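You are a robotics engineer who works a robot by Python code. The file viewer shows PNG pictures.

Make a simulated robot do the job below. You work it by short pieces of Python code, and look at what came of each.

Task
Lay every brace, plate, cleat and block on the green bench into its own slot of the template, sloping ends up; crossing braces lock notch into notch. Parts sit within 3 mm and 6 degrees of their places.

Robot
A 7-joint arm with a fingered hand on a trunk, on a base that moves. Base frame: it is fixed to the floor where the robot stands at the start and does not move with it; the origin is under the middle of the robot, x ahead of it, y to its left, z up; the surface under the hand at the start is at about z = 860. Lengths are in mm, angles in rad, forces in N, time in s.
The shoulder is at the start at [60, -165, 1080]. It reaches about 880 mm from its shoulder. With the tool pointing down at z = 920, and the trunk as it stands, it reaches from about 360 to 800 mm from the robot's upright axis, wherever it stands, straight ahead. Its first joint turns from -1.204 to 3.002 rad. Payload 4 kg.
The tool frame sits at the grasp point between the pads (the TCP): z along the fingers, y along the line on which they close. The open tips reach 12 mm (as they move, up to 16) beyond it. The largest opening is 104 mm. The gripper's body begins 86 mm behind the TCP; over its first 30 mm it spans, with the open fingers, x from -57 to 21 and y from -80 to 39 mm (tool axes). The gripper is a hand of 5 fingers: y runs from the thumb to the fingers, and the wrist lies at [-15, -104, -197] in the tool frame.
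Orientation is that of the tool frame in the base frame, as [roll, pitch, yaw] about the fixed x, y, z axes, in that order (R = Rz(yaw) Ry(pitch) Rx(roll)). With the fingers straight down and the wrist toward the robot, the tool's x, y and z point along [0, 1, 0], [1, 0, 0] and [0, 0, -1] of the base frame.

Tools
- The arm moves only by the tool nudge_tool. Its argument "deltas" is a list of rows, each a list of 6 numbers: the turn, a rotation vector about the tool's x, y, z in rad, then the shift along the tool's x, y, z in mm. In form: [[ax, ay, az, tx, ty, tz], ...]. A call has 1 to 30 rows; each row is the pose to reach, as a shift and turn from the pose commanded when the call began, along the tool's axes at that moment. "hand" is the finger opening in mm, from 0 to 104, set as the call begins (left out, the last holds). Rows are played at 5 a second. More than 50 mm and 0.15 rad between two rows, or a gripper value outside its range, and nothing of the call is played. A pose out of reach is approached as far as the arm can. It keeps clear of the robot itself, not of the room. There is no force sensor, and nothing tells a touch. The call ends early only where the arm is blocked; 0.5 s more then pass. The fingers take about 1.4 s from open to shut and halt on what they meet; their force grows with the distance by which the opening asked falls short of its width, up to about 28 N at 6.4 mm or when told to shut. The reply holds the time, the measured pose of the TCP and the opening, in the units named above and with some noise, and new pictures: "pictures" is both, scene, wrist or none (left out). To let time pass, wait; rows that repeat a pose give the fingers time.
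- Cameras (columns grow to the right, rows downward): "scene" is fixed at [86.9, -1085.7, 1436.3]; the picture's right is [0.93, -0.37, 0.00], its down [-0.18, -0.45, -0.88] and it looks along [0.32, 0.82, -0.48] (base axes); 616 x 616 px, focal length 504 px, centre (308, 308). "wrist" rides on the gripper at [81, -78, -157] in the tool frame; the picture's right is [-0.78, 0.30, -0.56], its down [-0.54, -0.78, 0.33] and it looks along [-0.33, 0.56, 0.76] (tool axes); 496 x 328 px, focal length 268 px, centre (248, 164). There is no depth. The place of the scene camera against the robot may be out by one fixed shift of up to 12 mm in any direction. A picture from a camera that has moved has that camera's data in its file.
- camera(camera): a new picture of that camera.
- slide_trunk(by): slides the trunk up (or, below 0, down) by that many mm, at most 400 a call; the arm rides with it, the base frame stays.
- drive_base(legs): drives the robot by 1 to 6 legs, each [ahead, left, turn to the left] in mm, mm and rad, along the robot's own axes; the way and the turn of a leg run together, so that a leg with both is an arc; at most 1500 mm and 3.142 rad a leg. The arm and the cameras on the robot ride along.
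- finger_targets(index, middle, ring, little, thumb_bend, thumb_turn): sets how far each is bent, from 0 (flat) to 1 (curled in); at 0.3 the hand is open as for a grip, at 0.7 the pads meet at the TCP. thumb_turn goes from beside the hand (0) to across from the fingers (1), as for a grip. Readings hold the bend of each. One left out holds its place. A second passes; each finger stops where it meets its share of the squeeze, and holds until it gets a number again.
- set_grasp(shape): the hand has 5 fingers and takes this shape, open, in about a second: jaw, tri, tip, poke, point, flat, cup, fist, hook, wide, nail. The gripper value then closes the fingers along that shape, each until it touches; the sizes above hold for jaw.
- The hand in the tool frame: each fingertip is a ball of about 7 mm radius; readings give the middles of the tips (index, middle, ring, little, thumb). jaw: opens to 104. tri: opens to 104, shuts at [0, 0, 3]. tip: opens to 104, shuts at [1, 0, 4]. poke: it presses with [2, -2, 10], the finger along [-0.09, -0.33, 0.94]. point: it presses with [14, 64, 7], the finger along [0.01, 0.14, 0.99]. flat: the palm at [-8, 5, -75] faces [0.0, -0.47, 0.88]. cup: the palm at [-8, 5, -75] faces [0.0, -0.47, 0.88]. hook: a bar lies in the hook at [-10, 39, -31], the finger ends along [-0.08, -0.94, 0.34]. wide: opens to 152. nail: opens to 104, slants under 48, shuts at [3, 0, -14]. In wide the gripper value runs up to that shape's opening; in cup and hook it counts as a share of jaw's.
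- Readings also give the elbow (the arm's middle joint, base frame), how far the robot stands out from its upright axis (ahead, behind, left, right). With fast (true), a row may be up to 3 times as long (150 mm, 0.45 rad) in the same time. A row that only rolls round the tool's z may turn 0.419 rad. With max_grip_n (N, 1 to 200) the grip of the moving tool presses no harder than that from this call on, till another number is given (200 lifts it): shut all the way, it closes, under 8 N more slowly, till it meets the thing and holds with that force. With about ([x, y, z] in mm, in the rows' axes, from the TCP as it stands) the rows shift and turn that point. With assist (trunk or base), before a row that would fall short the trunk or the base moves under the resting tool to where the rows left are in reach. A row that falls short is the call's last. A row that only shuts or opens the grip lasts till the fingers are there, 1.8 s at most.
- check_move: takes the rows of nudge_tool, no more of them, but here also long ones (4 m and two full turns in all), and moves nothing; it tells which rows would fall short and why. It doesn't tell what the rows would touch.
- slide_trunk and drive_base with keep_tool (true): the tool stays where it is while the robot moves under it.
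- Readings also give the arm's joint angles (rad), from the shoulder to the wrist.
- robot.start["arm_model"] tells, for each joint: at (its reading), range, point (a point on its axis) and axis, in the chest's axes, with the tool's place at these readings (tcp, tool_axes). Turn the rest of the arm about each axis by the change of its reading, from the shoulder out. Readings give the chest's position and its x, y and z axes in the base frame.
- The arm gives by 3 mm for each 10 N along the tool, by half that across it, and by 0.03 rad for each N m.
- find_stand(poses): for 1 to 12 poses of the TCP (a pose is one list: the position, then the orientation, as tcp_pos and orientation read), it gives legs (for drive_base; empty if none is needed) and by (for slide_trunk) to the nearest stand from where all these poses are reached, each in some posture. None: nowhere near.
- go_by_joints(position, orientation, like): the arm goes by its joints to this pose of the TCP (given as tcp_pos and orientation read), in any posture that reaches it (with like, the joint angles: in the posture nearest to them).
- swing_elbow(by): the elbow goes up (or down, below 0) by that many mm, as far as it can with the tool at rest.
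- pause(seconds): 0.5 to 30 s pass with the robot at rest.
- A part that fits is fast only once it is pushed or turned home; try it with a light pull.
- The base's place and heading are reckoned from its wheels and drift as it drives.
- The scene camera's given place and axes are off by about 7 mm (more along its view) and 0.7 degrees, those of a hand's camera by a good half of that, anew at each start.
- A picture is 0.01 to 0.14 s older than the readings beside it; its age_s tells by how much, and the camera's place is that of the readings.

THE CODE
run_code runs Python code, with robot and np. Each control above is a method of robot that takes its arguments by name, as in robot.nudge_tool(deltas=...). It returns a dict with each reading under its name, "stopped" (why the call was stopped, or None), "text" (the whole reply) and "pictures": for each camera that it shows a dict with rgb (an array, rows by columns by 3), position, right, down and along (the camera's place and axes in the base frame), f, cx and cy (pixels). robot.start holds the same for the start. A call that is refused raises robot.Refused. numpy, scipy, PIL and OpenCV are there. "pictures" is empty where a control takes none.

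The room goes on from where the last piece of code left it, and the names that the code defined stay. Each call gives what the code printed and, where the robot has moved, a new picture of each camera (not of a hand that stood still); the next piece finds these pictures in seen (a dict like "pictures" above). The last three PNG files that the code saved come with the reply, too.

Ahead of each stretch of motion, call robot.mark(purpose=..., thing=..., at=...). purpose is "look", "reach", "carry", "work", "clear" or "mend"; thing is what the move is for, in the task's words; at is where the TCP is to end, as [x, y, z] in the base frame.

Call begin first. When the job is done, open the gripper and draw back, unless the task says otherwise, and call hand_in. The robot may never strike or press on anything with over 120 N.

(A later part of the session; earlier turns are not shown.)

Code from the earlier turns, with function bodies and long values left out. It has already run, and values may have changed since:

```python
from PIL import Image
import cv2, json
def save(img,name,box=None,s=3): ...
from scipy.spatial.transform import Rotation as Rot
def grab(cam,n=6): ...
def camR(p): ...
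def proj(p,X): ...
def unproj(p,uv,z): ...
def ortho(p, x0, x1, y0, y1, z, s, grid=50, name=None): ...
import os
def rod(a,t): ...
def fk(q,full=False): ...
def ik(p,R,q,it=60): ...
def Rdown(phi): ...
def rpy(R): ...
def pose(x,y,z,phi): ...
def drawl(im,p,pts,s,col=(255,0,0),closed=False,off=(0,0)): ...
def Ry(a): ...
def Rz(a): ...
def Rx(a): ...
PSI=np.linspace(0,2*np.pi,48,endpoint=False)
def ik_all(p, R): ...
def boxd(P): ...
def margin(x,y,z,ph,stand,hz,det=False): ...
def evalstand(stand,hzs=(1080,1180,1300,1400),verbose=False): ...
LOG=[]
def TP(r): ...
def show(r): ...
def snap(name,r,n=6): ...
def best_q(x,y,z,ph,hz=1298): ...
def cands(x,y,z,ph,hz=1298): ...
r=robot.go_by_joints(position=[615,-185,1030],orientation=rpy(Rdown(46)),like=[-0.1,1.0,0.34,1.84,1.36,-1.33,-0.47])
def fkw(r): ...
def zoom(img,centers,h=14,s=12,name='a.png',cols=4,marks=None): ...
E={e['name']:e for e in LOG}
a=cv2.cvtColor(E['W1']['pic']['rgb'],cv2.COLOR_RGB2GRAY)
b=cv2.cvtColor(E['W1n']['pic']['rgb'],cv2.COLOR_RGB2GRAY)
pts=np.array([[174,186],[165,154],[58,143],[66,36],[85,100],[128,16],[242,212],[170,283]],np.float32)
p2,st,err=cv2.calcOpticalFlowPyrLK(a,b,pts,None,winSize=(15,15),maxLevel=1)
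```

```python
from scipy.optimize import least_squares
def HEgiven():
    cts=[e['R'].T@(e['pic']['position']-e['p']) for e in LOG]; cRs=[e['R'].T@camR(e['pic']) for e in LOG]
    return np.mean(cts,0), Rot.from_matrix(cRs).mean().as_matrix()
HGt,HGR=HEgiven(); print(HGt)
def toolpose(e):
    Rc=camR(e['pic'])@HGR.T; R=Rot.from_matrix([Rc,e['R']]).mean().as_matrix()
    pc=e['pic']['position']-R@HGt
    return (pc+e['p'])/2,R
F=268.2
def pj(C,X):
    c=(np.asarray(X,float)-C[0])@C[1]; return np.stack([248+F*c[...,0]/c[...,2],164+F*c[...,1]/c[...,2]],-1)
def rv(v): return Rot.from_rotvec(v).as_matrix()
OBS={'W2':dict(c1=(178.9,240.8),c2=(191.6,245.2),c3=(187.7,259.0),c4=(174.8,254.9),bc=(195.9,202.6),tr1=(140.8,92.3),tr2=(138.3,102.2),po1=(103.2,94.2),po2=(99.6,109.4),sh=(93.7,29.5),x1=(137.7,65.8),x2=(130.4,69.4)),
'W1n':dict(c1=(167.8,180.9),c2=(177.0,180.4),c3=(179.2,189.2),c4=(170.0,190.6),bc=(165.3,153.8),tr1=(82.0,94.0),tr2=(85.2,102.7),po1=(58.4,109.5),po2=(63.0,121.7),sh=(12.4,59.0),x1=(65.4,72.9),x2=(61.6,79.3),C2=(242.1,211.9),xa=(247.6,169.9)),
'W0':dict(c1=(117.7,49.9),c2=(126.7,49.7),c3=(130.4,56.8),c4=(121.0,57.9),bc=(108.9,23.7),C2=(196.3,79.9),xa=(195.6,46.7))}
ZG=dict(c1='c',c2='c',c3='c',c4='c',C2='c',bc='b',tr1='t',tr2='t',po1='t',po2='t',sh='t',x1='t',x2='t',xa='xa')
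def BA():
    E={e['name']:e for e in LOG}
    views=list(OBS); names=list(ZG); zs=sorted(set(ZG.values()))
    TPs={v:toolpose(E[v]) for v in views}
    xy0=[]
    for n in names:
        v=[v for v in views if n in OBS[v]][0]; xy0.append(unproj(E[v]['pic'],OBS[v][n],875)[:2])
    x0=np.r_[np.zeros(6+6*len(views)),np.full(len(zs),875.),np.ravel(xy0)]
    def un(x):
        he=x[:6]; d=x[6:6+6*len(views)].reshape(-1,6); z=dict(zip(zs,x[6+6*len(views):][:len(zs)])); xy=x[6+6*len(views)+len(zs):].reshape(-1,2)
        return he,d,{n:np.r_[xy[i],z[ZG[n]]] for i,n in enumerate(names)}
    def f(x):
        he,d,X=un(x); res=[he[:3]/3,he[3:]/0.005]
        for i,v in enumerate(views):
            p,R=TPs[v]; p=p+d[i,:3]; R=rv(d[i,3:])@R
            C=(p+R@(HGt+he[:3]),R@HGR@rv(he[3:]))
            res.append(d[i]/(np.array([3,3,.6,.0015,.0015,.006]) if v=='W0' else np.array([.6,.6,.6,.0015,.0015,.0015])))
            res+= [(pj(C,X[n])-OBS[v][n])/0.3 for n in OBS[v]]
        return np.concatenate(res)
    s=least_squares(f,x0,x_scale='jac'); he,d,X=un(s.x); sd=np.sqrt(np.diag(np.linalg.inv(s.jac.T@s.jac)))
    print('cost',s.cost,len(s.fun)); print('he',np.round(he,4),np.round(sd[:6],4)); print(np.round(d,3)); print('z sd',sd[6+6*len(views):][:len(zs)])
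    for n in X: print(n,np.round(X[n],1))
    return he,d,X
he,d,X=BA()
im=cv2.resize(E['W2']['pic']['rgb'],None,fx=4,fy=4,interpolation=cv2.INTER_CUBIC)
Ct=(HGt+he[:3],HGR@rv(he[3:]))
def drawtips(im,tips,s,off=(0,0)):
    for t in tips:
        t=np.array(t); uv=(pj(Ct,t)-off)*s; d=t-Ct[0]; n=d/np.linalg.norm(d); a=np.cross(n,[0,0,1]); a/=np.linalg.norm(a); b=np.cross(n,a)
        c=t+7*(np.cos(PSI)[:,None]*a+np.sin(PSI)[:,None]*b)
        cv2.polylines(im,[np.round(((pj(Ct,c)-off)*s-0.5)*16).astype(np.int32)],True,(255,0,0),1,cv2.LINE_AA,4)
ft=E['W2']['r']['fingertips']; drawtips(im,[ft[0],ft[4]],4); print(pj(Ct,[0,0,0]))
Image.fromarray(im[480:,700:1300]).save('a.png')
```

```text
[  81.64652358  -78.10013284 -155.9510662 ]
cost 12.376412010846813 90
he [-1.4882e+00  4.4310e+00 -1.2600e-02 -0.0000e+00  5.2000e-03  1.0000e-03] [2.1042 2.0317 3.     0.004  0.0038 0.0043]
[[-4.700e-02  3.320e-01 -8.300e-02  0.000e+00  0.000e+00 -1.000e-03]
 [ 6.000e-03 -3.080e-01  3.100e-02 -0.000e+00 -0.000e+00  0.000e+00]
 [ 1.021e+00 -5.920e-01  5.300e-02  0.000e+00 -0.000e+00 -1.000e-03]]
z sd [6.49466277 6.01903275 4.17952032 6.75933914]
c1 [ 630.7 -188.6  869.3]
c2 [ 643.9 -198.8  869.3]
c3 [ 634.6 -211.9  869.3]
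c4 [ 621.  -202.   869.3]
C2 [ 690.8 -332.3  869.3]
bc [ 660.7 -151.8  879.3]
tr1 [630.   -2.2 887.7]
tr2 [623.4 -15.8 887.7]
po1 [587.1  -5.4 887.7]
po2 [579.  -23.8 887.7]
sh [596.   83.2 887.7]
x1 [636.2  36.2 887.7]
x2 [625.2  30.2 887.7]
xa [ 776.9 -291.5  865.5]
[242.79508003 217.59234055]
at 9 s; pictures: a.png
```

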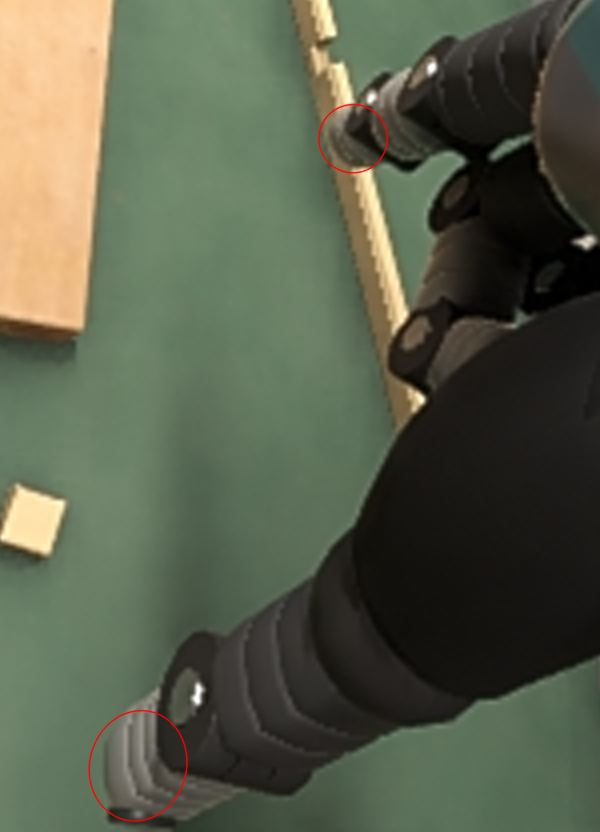

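```python
CMD=dict(p=np.array([615,-185,1030.]),R=Rdown(46),phi=46.)
def mkrows(poses):
    return [list(map(float,np.r_[Rot.from_matrix(CMD['R'].T@R).as_rotvec(),CMD['R'].T@(p-CMD['p'])])) for p,R in poses]
def path(wps,vmax=42,wmax=7.5,blend=35,vend=None,vstart=None,acc=14):
    # wps: list of (x,y,z,phi); returns samples, one per row
    P=np.array([np.r_[CMD['p'],CMD['phi']]]+[list(w) for w in wps],float)
    sc=np.array([1,1,1,vmax/wmax]); Q=P*sc
    nrm=lambda d: np.maximum(np.linalg.norm(d[...,:3],axis=-1),np.abs(d[...,3]))
    pts=[Q[0]]
    for i in range(1,len(Q)-1):
        a,b=Q[i-1]-Q[i],Q[i+1]-Q[i]; la,lb=nrm(a),nrm(b)
        A=Q[i]+a/la*min(blend,la*0.5); B=Q[i]+b/lb*min(blend,lb*0.5)
        for t in np.linspace(0,1,12): pts.append((1-t)**2*A+2*t*(1-t)*Q[i]+t*t*B)
    pts.append(Q[-1]); pts=np.array(pts); s=np.r_[0,np.cumsum(nrm(np.diff(pts,axis=0)))]; L=s[-1]
    if L<1e-6: return [P[-1]]
    vend=vend or 8; vstart=vstart or 12
    ss=np.linspace(0,L,400); v=np.minimum(vmax,np.minimum(np.sqrt(vstart**2+2*acc*ss),np.sqrt(vend**2*0.25+2*acc*(L-ss))))
    t=np.r_[0,np.cumsum(np.diff(ss)/((v[1:]+v[:-1])/2))]; n=max(1,int(np.ceil(t[-1]-0.05)))
    sk=np.interp(np.arange(1,n+1)*t[-1]/n,t,ss)
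    return np.array([np.interp(sk,s,pts[:,k]) for k in range(4)]).T/sc
TILT=np.zeros(3)
def play(S,hand=None,grip=None,pictures='none',check=False):
    poses=[(np.array(s[:3],float),Rdown(s[3])) for s in S]
    rows=mkrows(poses)
    if check:
        print(robot.check_move(deltas=rows)['text']); return
    kw={}
    if hand is not None: kw['hand']=float(hand)
    if grip is not None: kw['max_grip_n']=grip
    r=robot.nudge_tool(deltas=rows,pictures=pictures,**kw)
    CMD.update(p=poses[-1][0],R=poses[-1][1],phi=float(S[-1][3]))
    global last; last=r
    return r
def go(wps,hand=None,grip=None,check=False,**kw):
    S=path(wps,**kw)
    if check: return play(S[:30],check=True)
    while len(S)>30:
        r=play(S[:25],hand,grip); S=S[25:]
        if r['stopped']: show(r); return r
    r=play(S,hand,grip); show(r); print('  rows',len(S),'err',np.round(TP(r)[0]-CMD['p'],1),'tips',r['fingertips'][0],r['fingertips'][4])
    return r
def snapc(name,r=None,n=6):
    e=snap(name,r or last,n); e['cmd']=(CMD['p'].copy(),CMD['R'].copy()); E[name]=e; return e
print(toolpose(E['W2'])[0])
robot.mark(purpose='reach',thing='cleat',at=[632,-200,875])
r=go([(632,-200,915,53)],hand=28); print(r['text'])
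e=snapc('W3'); print(toolpose(e)[0])
save(e['pic']['rgb'],'a.png',(120,120,320,300),6)
```

```text
[ 616.40112971 -186.55254671 1028.91695915]
t 10.8 tcp [ 631.6 -201.7  914.7] phi 52.95 z-ax [-0.005  0.002 -1.   ] open 32.4 stopped None
  q [-0.079, 0.908, 0.188, 1.642, 1.358, -1.213, -0.791] elbow [262.0, -333.9, 1090.1] chest [98.2, 67.3, 1297.7]
  rows 5 err [-0.4 -1.7 -0.3] tips [2.4, 22.2, -14.5] [1.7, -24.5, -15.6]
time: 10.8
tcp_pos: [631.6, -201.7, 914.7]
orientation: [-3.14, -0.005, 2.495]
opening: 32.4
shape: nail
bend: [0.7, 0.93, 0.95, 0.96, 0.46, 1.0]
fingertips: [[2.4, 22.2, -14.5], [-9.1, -3.2, -47.2], [-25.1, -7.6, -55.3], [-36.0, -9.1, -60.8], [1.7, -24.5, -15.6]]
joint angles: [-0.079, 0.908, 0.188, 1.642, 1.358, -1.213, -0.791]
elbow: [262.0, -333.9, 1090.1]
joints allow a turn about the tool's z of: [4.887, -2.443]
trunk travel left (down, up): [-793.0, 117.0]
robot x, y, heading: [96.0, 71.7, 0.245]
stands out: [511.0, 240.0, 240.0, 529.0]
chest position: [98.2, 67.3, 1297.7]
chest axes: [[0.9697, 0.2442, -0.0013], [-0.2442, 0.9697, 0.0039], [0.0022, -0.0035, 1.0]]
[ 631.24140346 -200.8612646   914.52093307]
at 11 s; pictures: scene, wrist, a.png
```

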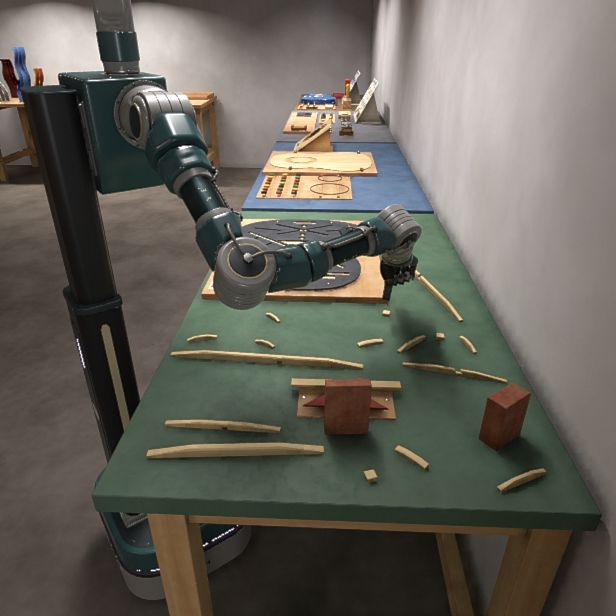

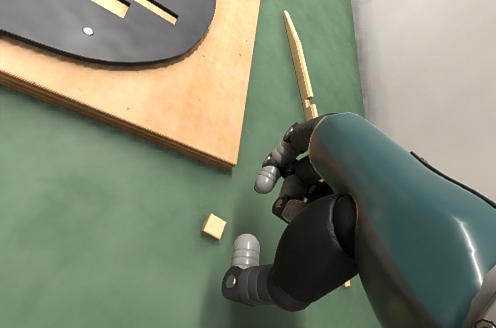

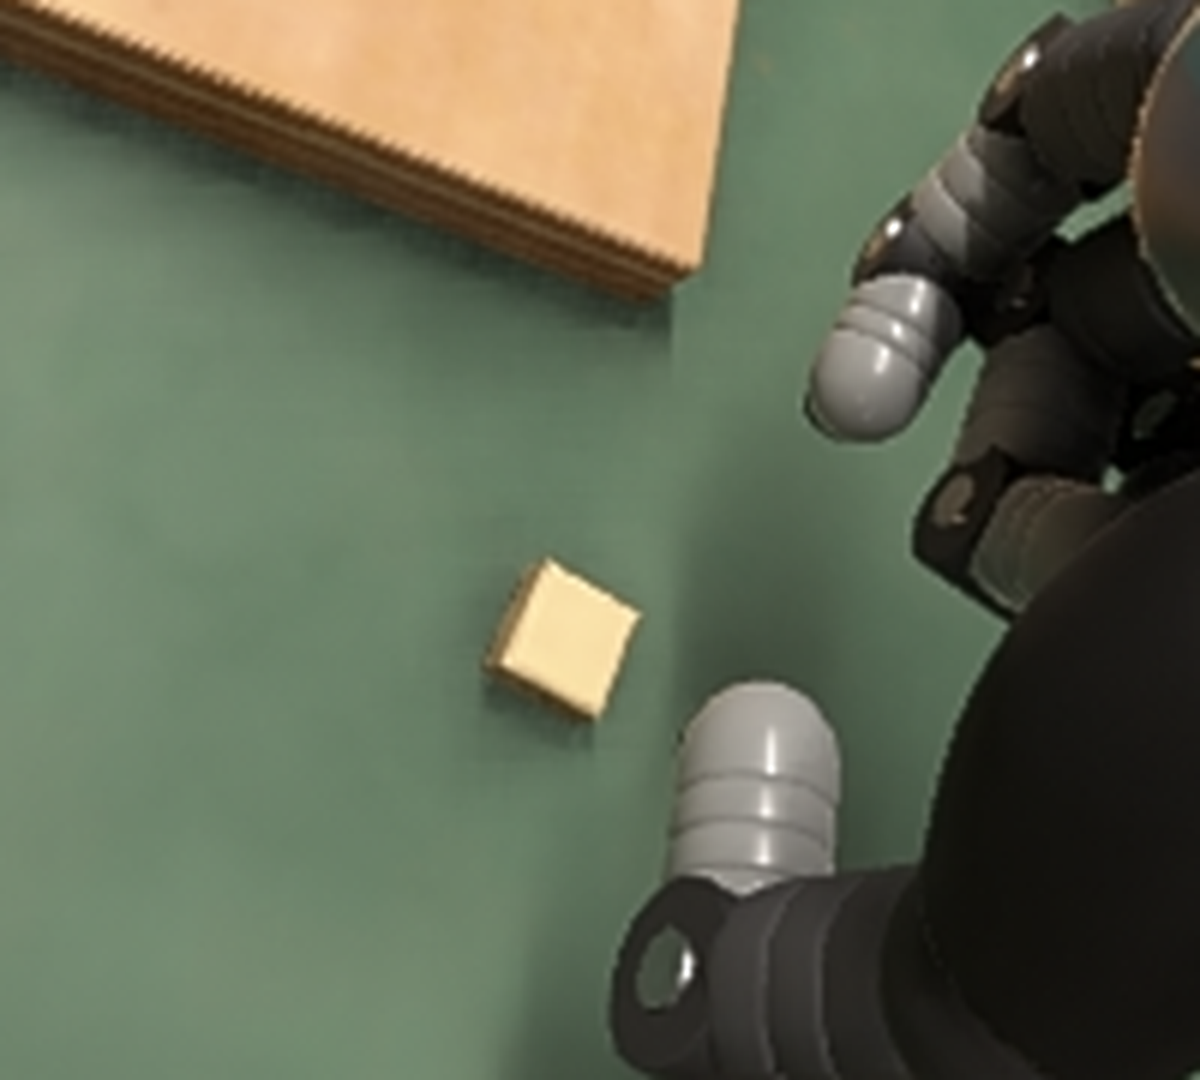

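```python
zoom(E['W3']['pic']['rgb'],[(214,226),(233,166),(177,19),(126,11),(264,184),(246,246),(288,16),(311,103)],h=17,s=11)
```

```text
at 11 s; pictures: a.png
```

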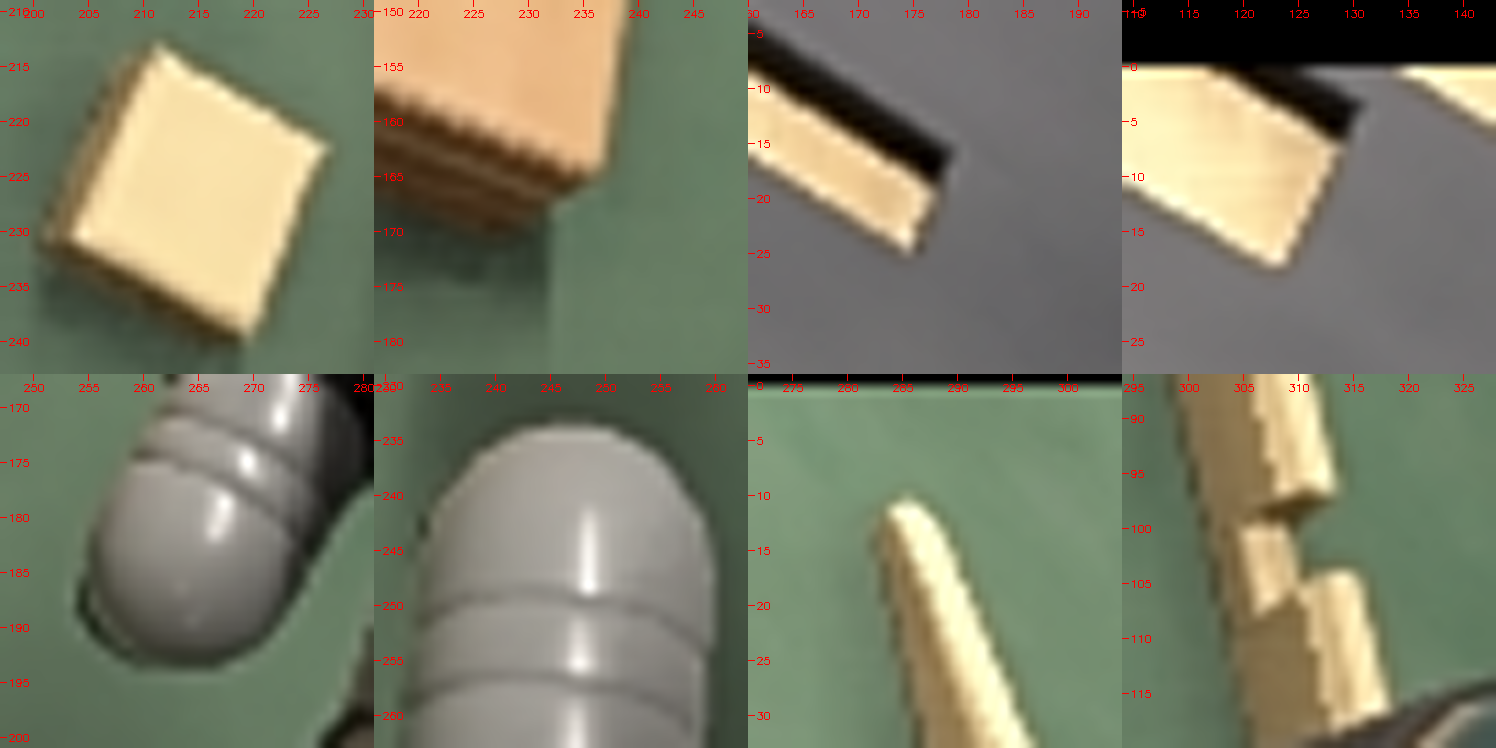

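```python
OBS['W3']=dict(c1=(211.4,212.9),c2=(226.9,222.4),c3=(219.6,239.6),c4=(203.3,230.4),bc=(236.7,164.7),tr1=(178.8,15.6),tr2=(174.6,25.0),po1=(131.0,3.3),po2=(123.5,18.4))
TIPOBS=[([2.4,22.2,-14.5],(264.3,184.0),1.0),([1.7,-24.5,-15.6],(246.7,247.0),1.0),([0.4,58,3.2],(264.5,154),1.5),([-0.3,-59,2.4],(213,312.5),2)]
def BA():
    views=list(OBS); names=list(ZG); zs=sorted(set(ZG.values()))
    TPs={v:toolpose(E[v]) for v in views}
    xy0=[]
    for n in names:
        v=[v for v in views if n in OBS[v]][0]; xy0.append(unproj(E[v]['pic'],OBS[v][n],875)[:2])
    x0=np.r_[np.zeros(6+6*len(views)),np.full(len(zs),875.),np.ravel(xy0)]
    def un(x):
        he=x[:6]; d=x[6:6+6*len(views)].reshape(-1,6); z=dict(zip(zs,x[6+6*len(views):][:len(zs)])); xy=x[6+6*len(views)+len(zs):].reshape(-1,2)
        return he,d,{n:np.r_[xy[i],z[ZG[n]]] for i,n in enumerate(names)}
    def f(x):
        he,d,X=un(x); res=[he[:3]/3,he[3:]/0.005]
        Ct=(HGt+he[:3],HGR@rv(he[3:]))
        res+=[(pj(Ct,t)-uv)/s for t,uv,s in TIPOBS]
        for i,v in enumerate(views):
            p,R=TPs[v]; p=p+d[i,:3]; R=rv(d[i,3:])@R
            C=(p+R@Ct[0],R@Ct[1])
            res.append(d[i]/(np.array([3,3,.6,.0015,.0015,.006]) if v=='W0' else np.array([.6,.6,.6,.0015,.0015,.0015])))
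            res+= [(pj(C,X[n])-OBS[v][n])/0.3 for n in OBS[v]]
        return np.concatenate(res)
    s=least_squares(f,x0,x_scale='jac'); he,d,X=un(s.x); sd=np.sqrt(np.diag(np.linalg.inv(s.jac.T@s.jac)))
    print('cost',s.cost,len(s.fun),'tipres',np.round(s.fun[6:6+2*len(TIPOBS)],1)); print('he',np.round(he,4),np.round(sd[:6],4)); print(np.round(d,3)); print('z sd',sd[6+6*len(views):][:len(zs)])
    for n in X: print(n,np.round(X[n],1),end='; ')
    return he,d,X
np.set_printoptions(suppress=True,linewidth=170)
he,d,X=BA()
Ct=(HGt+he[:3],HGR@rv(he[3:]))
p,R=toolpose(E['W3']); p=p+d[3,:3]; R=rv(d[3,3:])@R; C=(p+R@Ct[0],R@Ct[1])
print()
for h in (5,6,7,8,9): print(h,pj(C,X['c4']-[0,0,h]),pj(C,X['tr1']-[0,0,h]))
for h in (14,16,18,20): print(h,pj(C,X['bc']-[0,0,h]))
```

```text
cost 22.54864488177618 122 tipres [ 0.2 -0.7 -0.5  1.  -0.   0.5  0.3 -1.3]
he [-0.5227  4.2731  3.102   0.0004  0.0067  0.0008] [1.0688 0.7811 1.3378 0.0033 0.0027 0.0037]
[[ 0.055  0.238  0.025  0.    -0.    -0.001]
 [-0.077 -0.39  -0.011 -0.001  0.     0.001]
 [ 1.788  0.492  0.093  0.    -0.    -0.002]
 [-0.049  0.133 -0.107  0.    -0.    -0.   ]]
z sd [2.57622802 2.6673115  1.82696645 3.67659216]
c1 [ 629.6 -188.3  869.6]; c2 [ 642.5 -198.4  869.6]; c3 [ 632.8 -211.   869.6]; c4 [ 619.8 -201.2  869.6]; C2 [ 689.1 -330.9  869.6]; bc [ 658.6 -151.7  880.2]; tr1 [629.5  -2.5 885.7]; tr2 [622.9 -15.8 885.7]; po1 [586.6  -5.5 885.7]; po2 [578.6 -23.9 885.7]; sh [595.5  82.8 885.7]; x1 [635.7  36.  885.7]; x2 [624.7  30.  885.7]; xa [ 774.5 -290.3  866. ]; 
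5 [200.5586404  231.54994773] [176.95228417  19.2980986 ]
6 [200.03436531 231.72633811] [176.58225744  20.07245098]
7 [199.51376713 231.90149141] [176.21440841  20.84224613]
8 [198.99680732 232.0754206 ] [175.8487179   21.60752415]
9 [198.48344787 232.24813846] [175.48516696  22.36832469]
14 [228.80209069 169.78611347]
16 [227.72836707 170.46398699]
18 [226.66757529 171.13369625]
20 [225.61948315 171.79538785]
at 11 s; pictures: none, as the robot has not moved
```

```python
cc=np.mean([X[k] for k in ('c1','c2','c3','c4')],0); print(cc,p)
phi=52.5
tgt=cc-Rdown(phi)@np.array([2.5,-0.5,0]); bias=p-CMD['p']; print(tgt,bias)
tx,ty=tgt[:2]-bias[:2]
r=go([(tx,ty,880,phi),(tx,ty,861,phi)],vend=5,acc=8)
e=snapc('W4'); print(toolpose(e)[0], r['bend'])
save(e['pic']['rgb'],'a.png',(200,160,300,280),8)
```

```text
[ 631.15548015 -199.75013822  869.64399429] [ 631.19220537 -200.72817193  914.41370381]
[ 633.44324421 -200.87536513  869.64399429] [-0.80779463 -0.72817193 -0.58629619]
t 12.6 tcp [ 634.2 -200.6  861.1] phi 52.38 z-ax [-0.     0.001 -1.   ] open 28.3 stopped None
  q [-0.059, 0.838, 0.122, 1.536, 1.318, -1.133, -0.885] elbow [258.5, -319.7, 1069.6] chest [98.1, 67.5, 1297.7]
  rows 4 err [-0.1 -0.5  0.1] tips [1.9, 20.4, -13.6] [2.0, -21.3, -15.3]
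[ 634.22295834 -200.45498378  860.92765437] [0.71, 0.93, 0.95, 0.96, 0.5, 1.0]
at 13 s; pictures: scene, wrist, a.png
```

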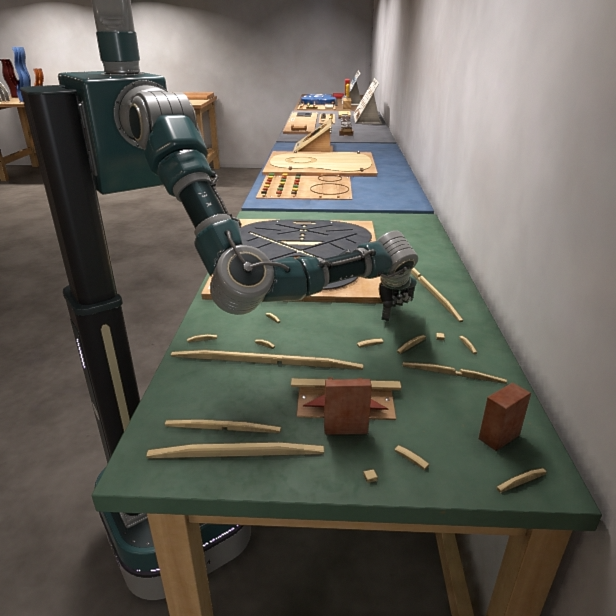

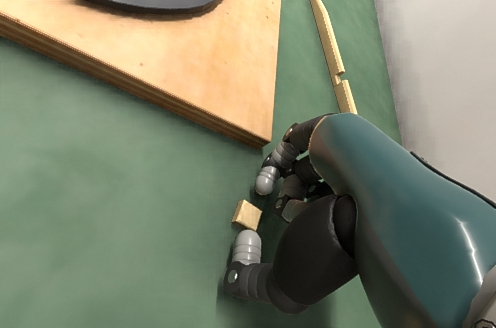

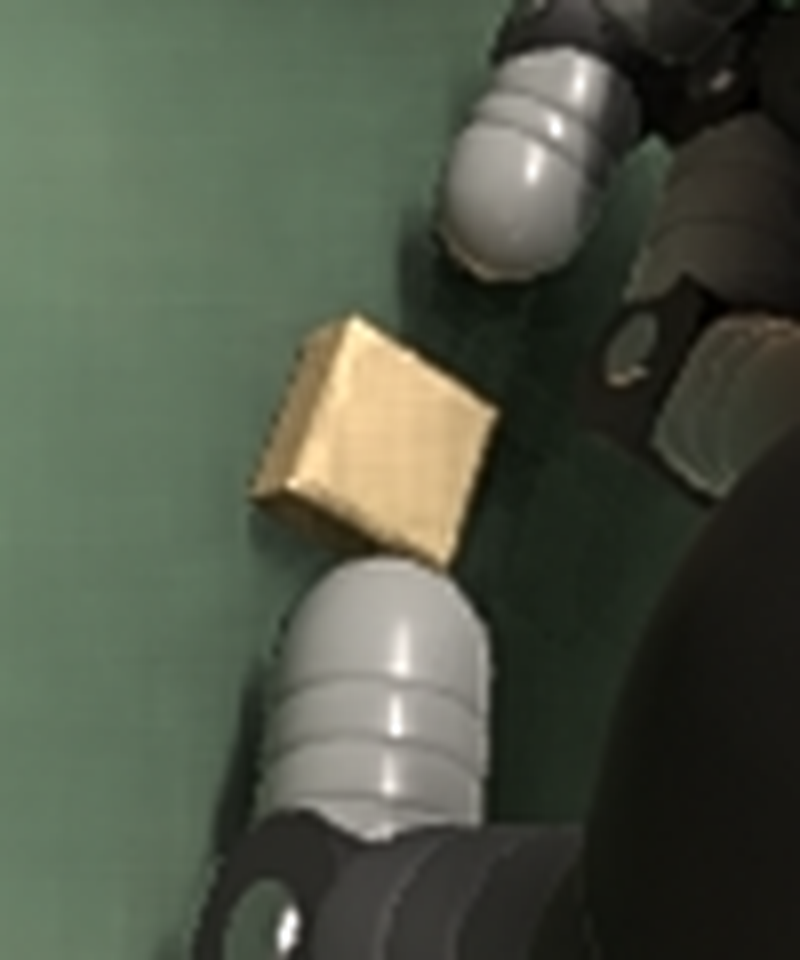

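```python
OBS['W4']=dict(c1=(244.6,199.0),c2=(262.5,211.4),c3=(256.5,231.4),c4=(235.9,220.9))
TIPOBS+=[([1.9,20.4,-13.6],(264.4,185.0),1.0),([2.0,-21.3,-15.3],(248.1,243.1),1.0)]
he,d,X=BA()
Ct=(HGt+he[:3],HGR@rv(he[3:]))
p,R=toolpose(E['W4']); p=p+d[4,:3]; R=rv(d[4,3:])@R; C=(p+R@Ct[0],R@Ct[1])
print()
for h in (5,6,7): print(h,pj(C,X['c4']-[0,0,h]))
cc=np.mean([X[k] for k in ('c1','c2','c3','c4')],0); print('cleat in tool',R.T@(cc-p))
```

```text
cost 28.876866456755792 140 tipres [ 0.6 -0.9 -0.1  1.   0.2  0.3  0.5 -1.2 -0.4  0.9 -0.6 -0.4]
he [-0.5235  4.325   3.8593  0.0003  0.0076  0.0005] [0.9709 0.7013 1.2269 0.0031 0.0024 0.0036]
[[ 0.114  0.106  0.028 -0.    -0.    -0.001]
 [-0.03  -0.339  0.003 -0.001 -0.     0.001]
 [ 1.84   0.647  0.11   0.    -0.    -0.002]
 [ 0.092 -0.118 -0.127  0.    -0.    -0.   ]
 [-0.25   0.325 -0.014 -0.     0.     0.   ]]
z sd [2.22114265 2.17748823 1.61841597 3.30499258]
c1 [ 630.3 -188.7  868.7]; c2 [ 642.9 -198.9  868.7]; c3 [ 633.4 -211.1  868.7]; c4 [ 620.1 -201.5  868.7]; C2 [ 689.7 -331.3  868.7]; bc [ 659.1 -151.9  879.3]; tr1 [629.9  -2.7 884.8]; tr2 [623.3 -16.  884.8]; po1 [586.9  -5.7 884.8]; po2 [578.9 -24.1 884.8]; sh [595.9  82.6 884.8]; x1 [636.1  35.8 884.8]; x2 [625.1  29.8 884.8]; xa [ 775.2 -290.7  865.1]; 
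5 [232.11537768 222.15079024]
6 [231.31770495 222.41074529]
7 [230.52695748 222.66844346]
cleat in tool [ 1.90924677 -1.34165182 -7.80101694]
at 13 s; pictures: none, as the robot has not moved
```

```python
r=go([(tx,ty,855.5,phi)])
e=snapc('W5'); print(toolpose(e)[0], r['bend'])
save(e['pic']['rgb'],'a.png',(200,160,300,280),8)
```

```text
t 13.2 tcp [ 635.6 -200.9  855.4] phi 52.38 z-ax [-0.     0.001 -1.   ] open 28.3 stopped None
  q [-0.056, 0.831, 0.117, 1.522, 1.318, -1.127, -0.897] elbow [261.7, -319.2, 1065.9] chest [98.1, 67.5, 1297.6]
  rows 1 err [ 1.3 -0.8 -0.1] tips [1.9, 20.4, -13.6] [2.0, -21.3, -15.3]
[ 634.94061675 -200.57870994  855.80640577] [0.71, 0.93, 0.95, 0.96, 0.5, 1.0]
at 13 s; pictures: scene, wrist, a.png
```

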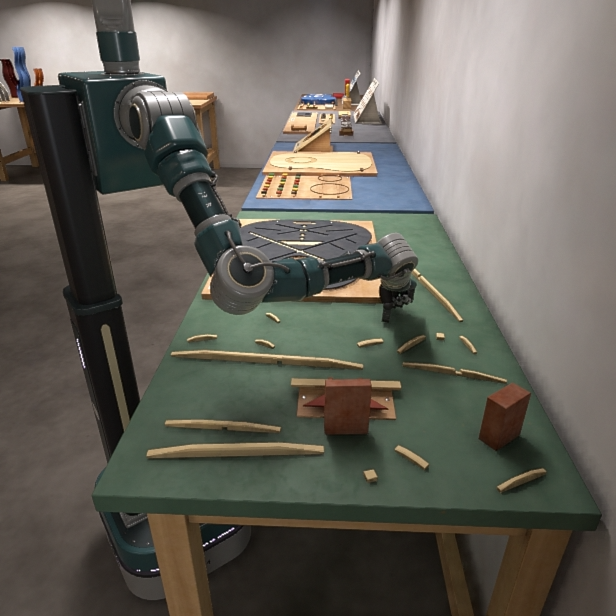

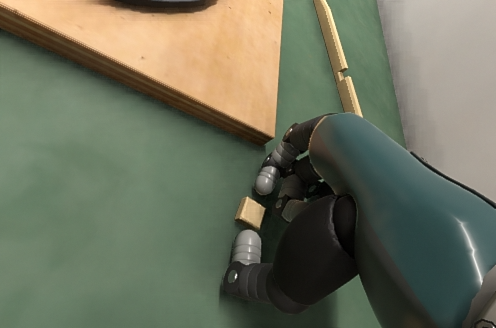

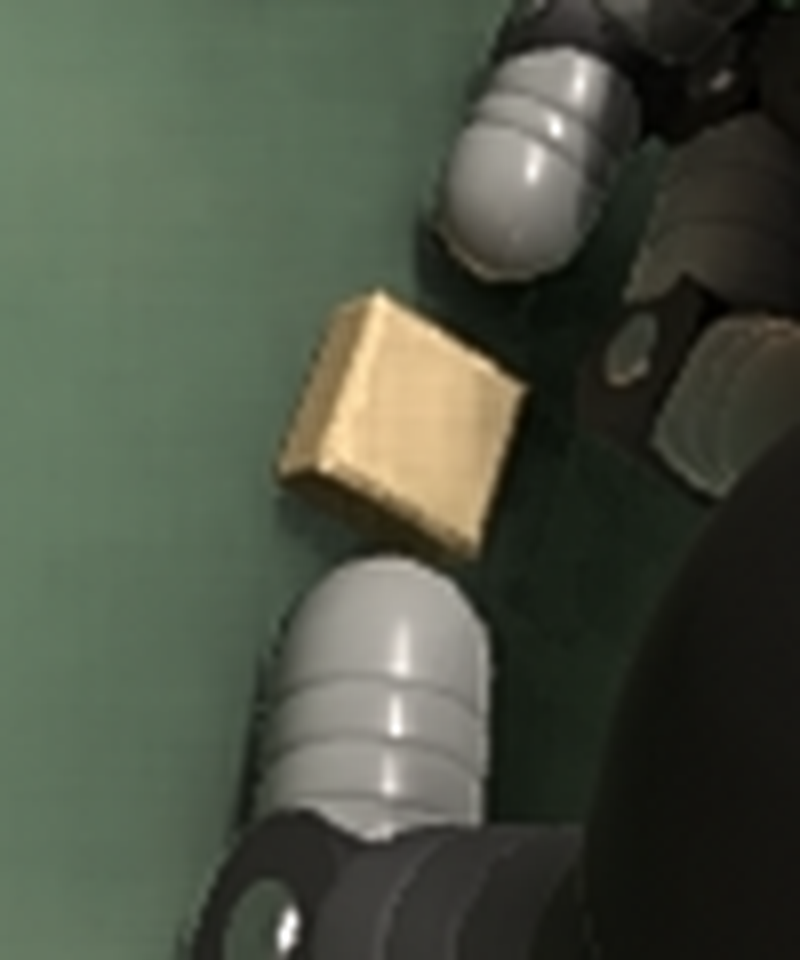

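```python
r=go([(tx,ty,853,phi)])
e=snapc('W6'); print(toolpose(e)[0], r['bend'])
save(e['pic']['rgb'],'a.png',(200,160,300,280),6)
```

```text
t 13.7 tcp [ 635.4 -199.2  852.5] phi 52.38 z-ax [-0.     0.001 -1.   ] open 28.3 stopped None
  q [-0.056, 0.829, 0.115, 1.52, 1.316, -1.124, -0.897] elbow [264.6, -316.9, 1069.9] chest [98.1, 67.5, 1297.6]
  rows 1 err [ 1.1  0.9 -0.5] tips [1.9, 20.4, -13.6] [2.0, -21.3, -15.3]
[ 635.4724247  -199.75556042  852.53504173] [0.71, 0.93, 0.95, 0.96, 0.5, 1.0]
at 14 s; pictures: scene, wrist, a.png
```

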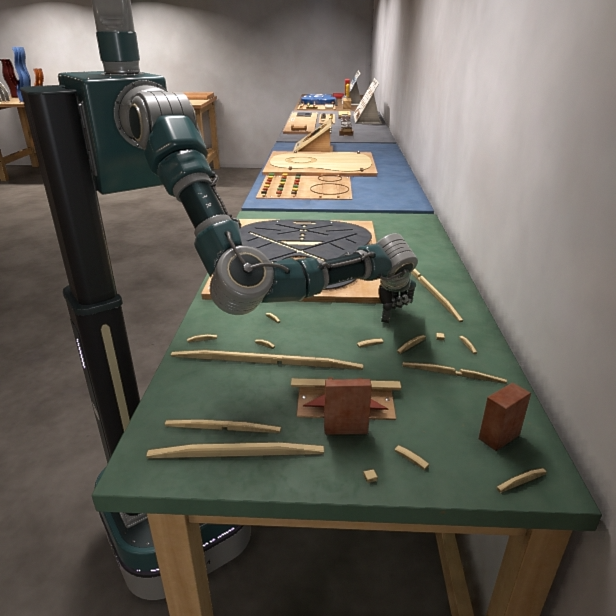

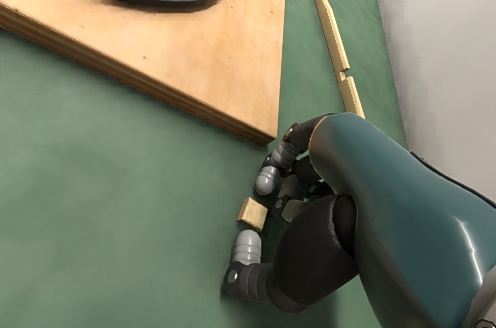

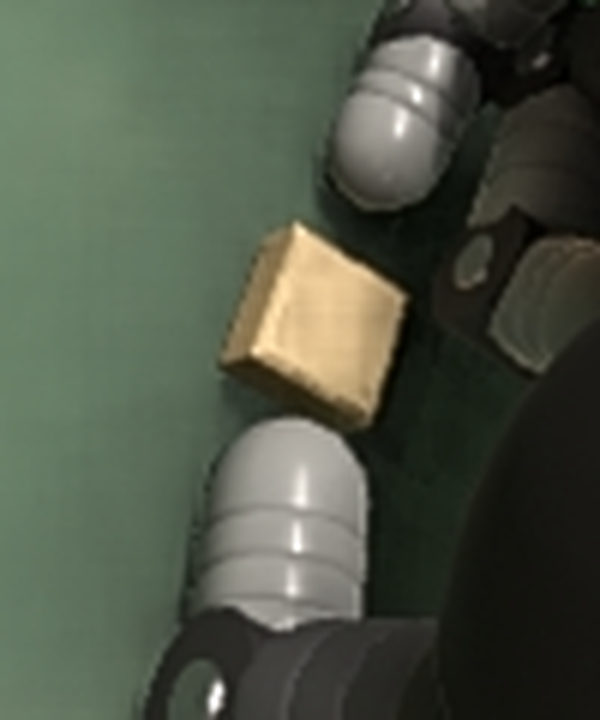

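```python
r=go([(tx,ty,851,phi)])
e=snapc('W7'); print(toolpose(e)[0], r['bend'])
for k in ('W4','W5','W6','W7'):
    p,R=toolpose(E[k]); print(k,np.round(p-E[k]['cmd'][0],2),np.round(Rot.from_matrix(E[k]['cmd'][1].T@R).as_rotvec(),4))
im=np.hstack([cv2.resize(E[k]['pic']['rgb'][160:260,215:285],None,fx=7,fy=7,interpolation=cv2.INTER_CUBIC) for k in ('W5','W6','W7')]); Image.fromarray(im).save('a.png')
```

```text
t 14.2 tcp [ 635.1 -200.7  852.3] phi 52.38 z-ax [ 0.     0.002 -1.   ] open 28.3 stopped None
  q [-0.058, 0.827, 0.115, 1.52, 1.316, -1.122, -0.901] elbow [260.9, -315.5, 1069.4] chest [97.9, 67.6, 1297.7]
  rows 1 err [ 0.8 -0.6  1.3] tips [1.9, 20.4, -13.6] [2.0, -21.3, -15.3]
[ 634.43853697 -200.05950186  852.78636291] [0.71, 0.93, 0.95, 0.96, 0.5, 1.0]
W4 [-0.03 -0.31 -0.07] [-0.0004  0.0003  0.0022]
W5 [ 0.69 -0.43  0.31] [-0.0003  0.0007  0.0019]
W6 [ 1.22  0.39 -0.46] [-0.0011  0.0008  0.0017]
W7 [0.19 0.09 1.79] [-0.0019  0.0003  0.0012]
at 14 s; pictures: scene, wrist, a.png
```

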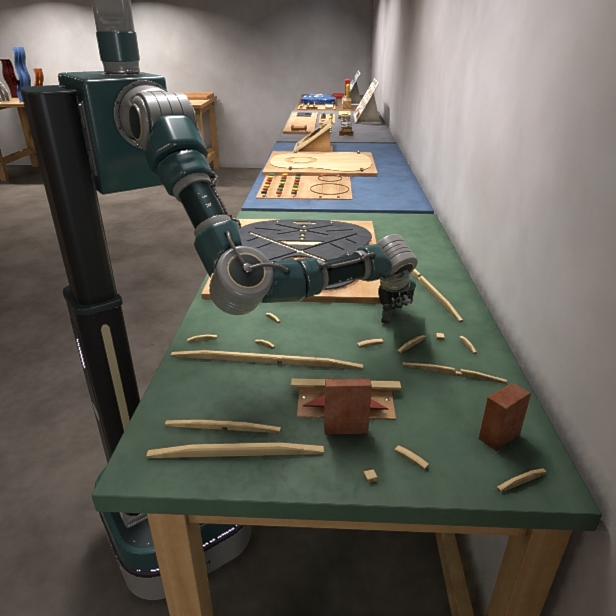

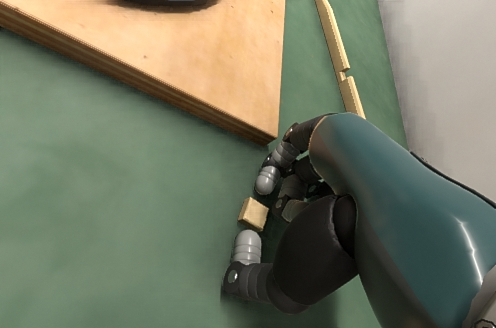

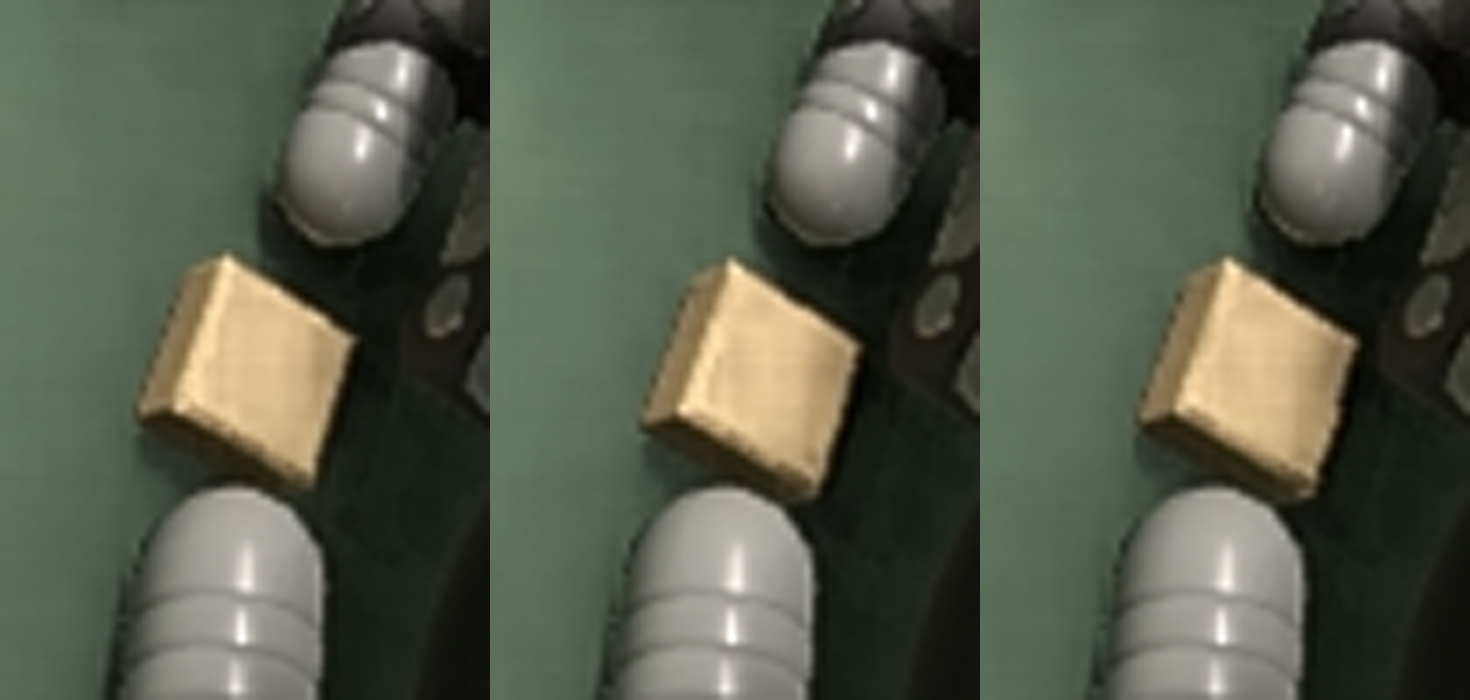

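```python
def hold(hand,grip=None,n=1):
    r=play([np.r_[CMD['p'],CMD['phi']]]*n,hand,grip); show(r); print('  tips',r['fingertips'],r['bend']); return r
r=hold(0,5)
e=snapc('W8'); print(toolpose(e)[0])
save(e['pic']['rgb'],'a.png',(210,160,300,270),8)
```

```text
t 14.9 tcp [ 636.4 -198.4  852.2] phi 52.38 z-ax [ 0.     0.002 -1.   ] open 18.8 stopped None
  q [-0.054, 0.826, 0.113, 1.515, 1.318, -1.122, -0.902] elbow [259.8, -318.1, 1068.2] chest [96.8, 68.0, 1296.6]
  tips [[3.0, 15.3, -13.5], [-9.1, -3.2, -47.2], [-25.1, -7.6, -55.3], [-36.9, -7.9, -62.9], [3.5, -17.7, -15.2]] [0.73, 0.93, 0.95, 0.96, 0.5, 1.0]
[ 635.1369345  -198.71069125  852.33511177]
at 15 s; pictures: scene, wrist, a.png
```

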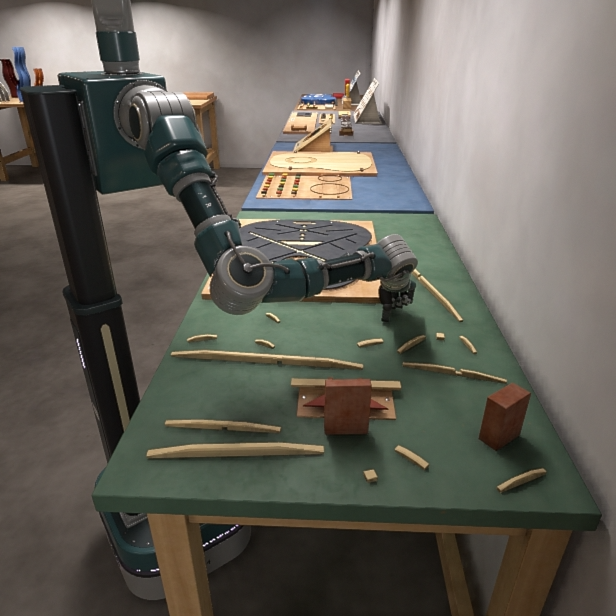

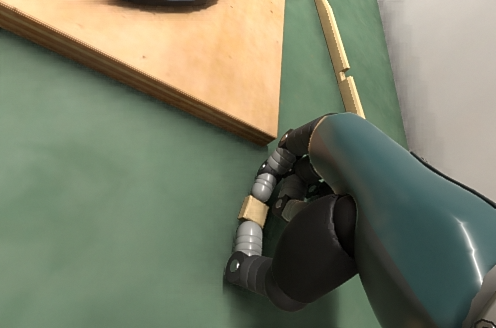

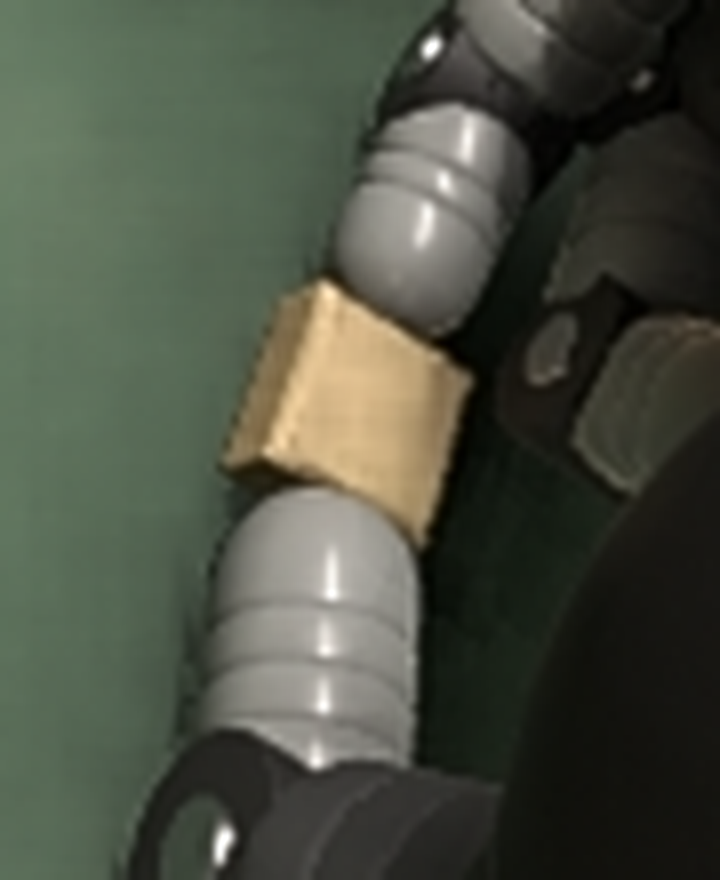

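```python
robot.mark(purpose='carry',thing='cleat',at=[607,280,885])
r=play([(tx,ty,851+8*k,phi) for k in (0.6,1.6,2.6,4,6)]); show(r); print(r['fingertips'])
e=snapc('W9'); print(toolpose(e)[0])
save(e['pic']['rgb'],'a.png',(210,160,300,270),8)
```

```text
t 16.5 tcp [ 634.2 -199.7  898.9] phi 52.38 z-ax [-0.     0.001 -1.   ] open 11.6 stopped None
  q [-0.072, 0.888, 0.164, 1.618, 1.339, -1.183, -0.805] elbow [261.9, -330.2, 1082.8] chest [97.0, 67.6, 1296.5]
[[2.9, 12.7, -13.2], [-8.9, -3.2, -56.7], [-24.1, -6.6, -62.5], [-37.1, -5.9, -68.6], [2.2, -14.4, -15.2]]
[ 633.93230789 -198.99542291  899.38903174]
at 16 s; pictures: scene, wrist, a.png
```

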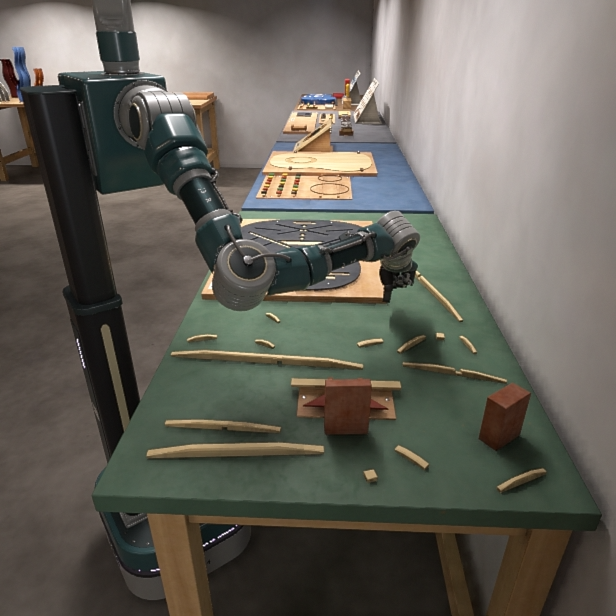

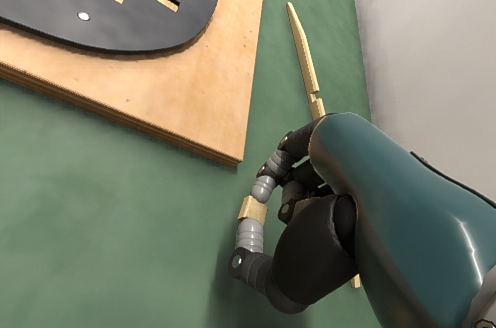

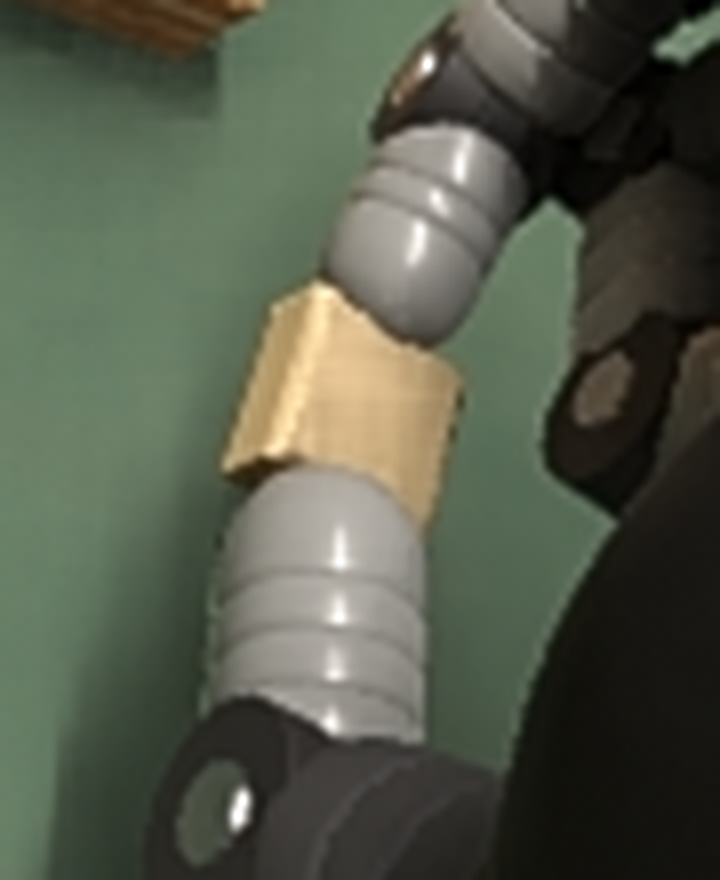

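```python
r=go([(634,-170,960,50),(640,10,1050,45)]); print(r['fingertips'])
e=snapc('W10',n=8); print(toolpose(e)[0])
save(e['pic']['rgb'],'a.png',(0,0,330,328),4)
```

```text
t 19.5 tcp [ 641.5   10.1 1048.3] phi 45.05 z-ax [-0.     0.003 -1.   ] open 12.0 stopped None
  q [0.473, 0.752, -0.253, 2.021, 0.967, -1.499, 0.033] elbow [375.2, -263.5, 1085.4] chest [98.6, 69.8, 1299.3]
  rows 9 err [ 1.5  0.1 -1.7] tips [2.5, 11.4, -13.5] [2.2, -14.4, -15.2]
[[2.5, 11.4, -13.5], [-8.7, -2.9, -57.2], [-24.6, -5.5, -63.8], [-37.1, -5.9, -68.6], [2.2, -14.4, -15.2]]
[ 641.12301557   10.56636944 1048.42947833]
at 19 s; pictures: scene, wrist, a.png
```

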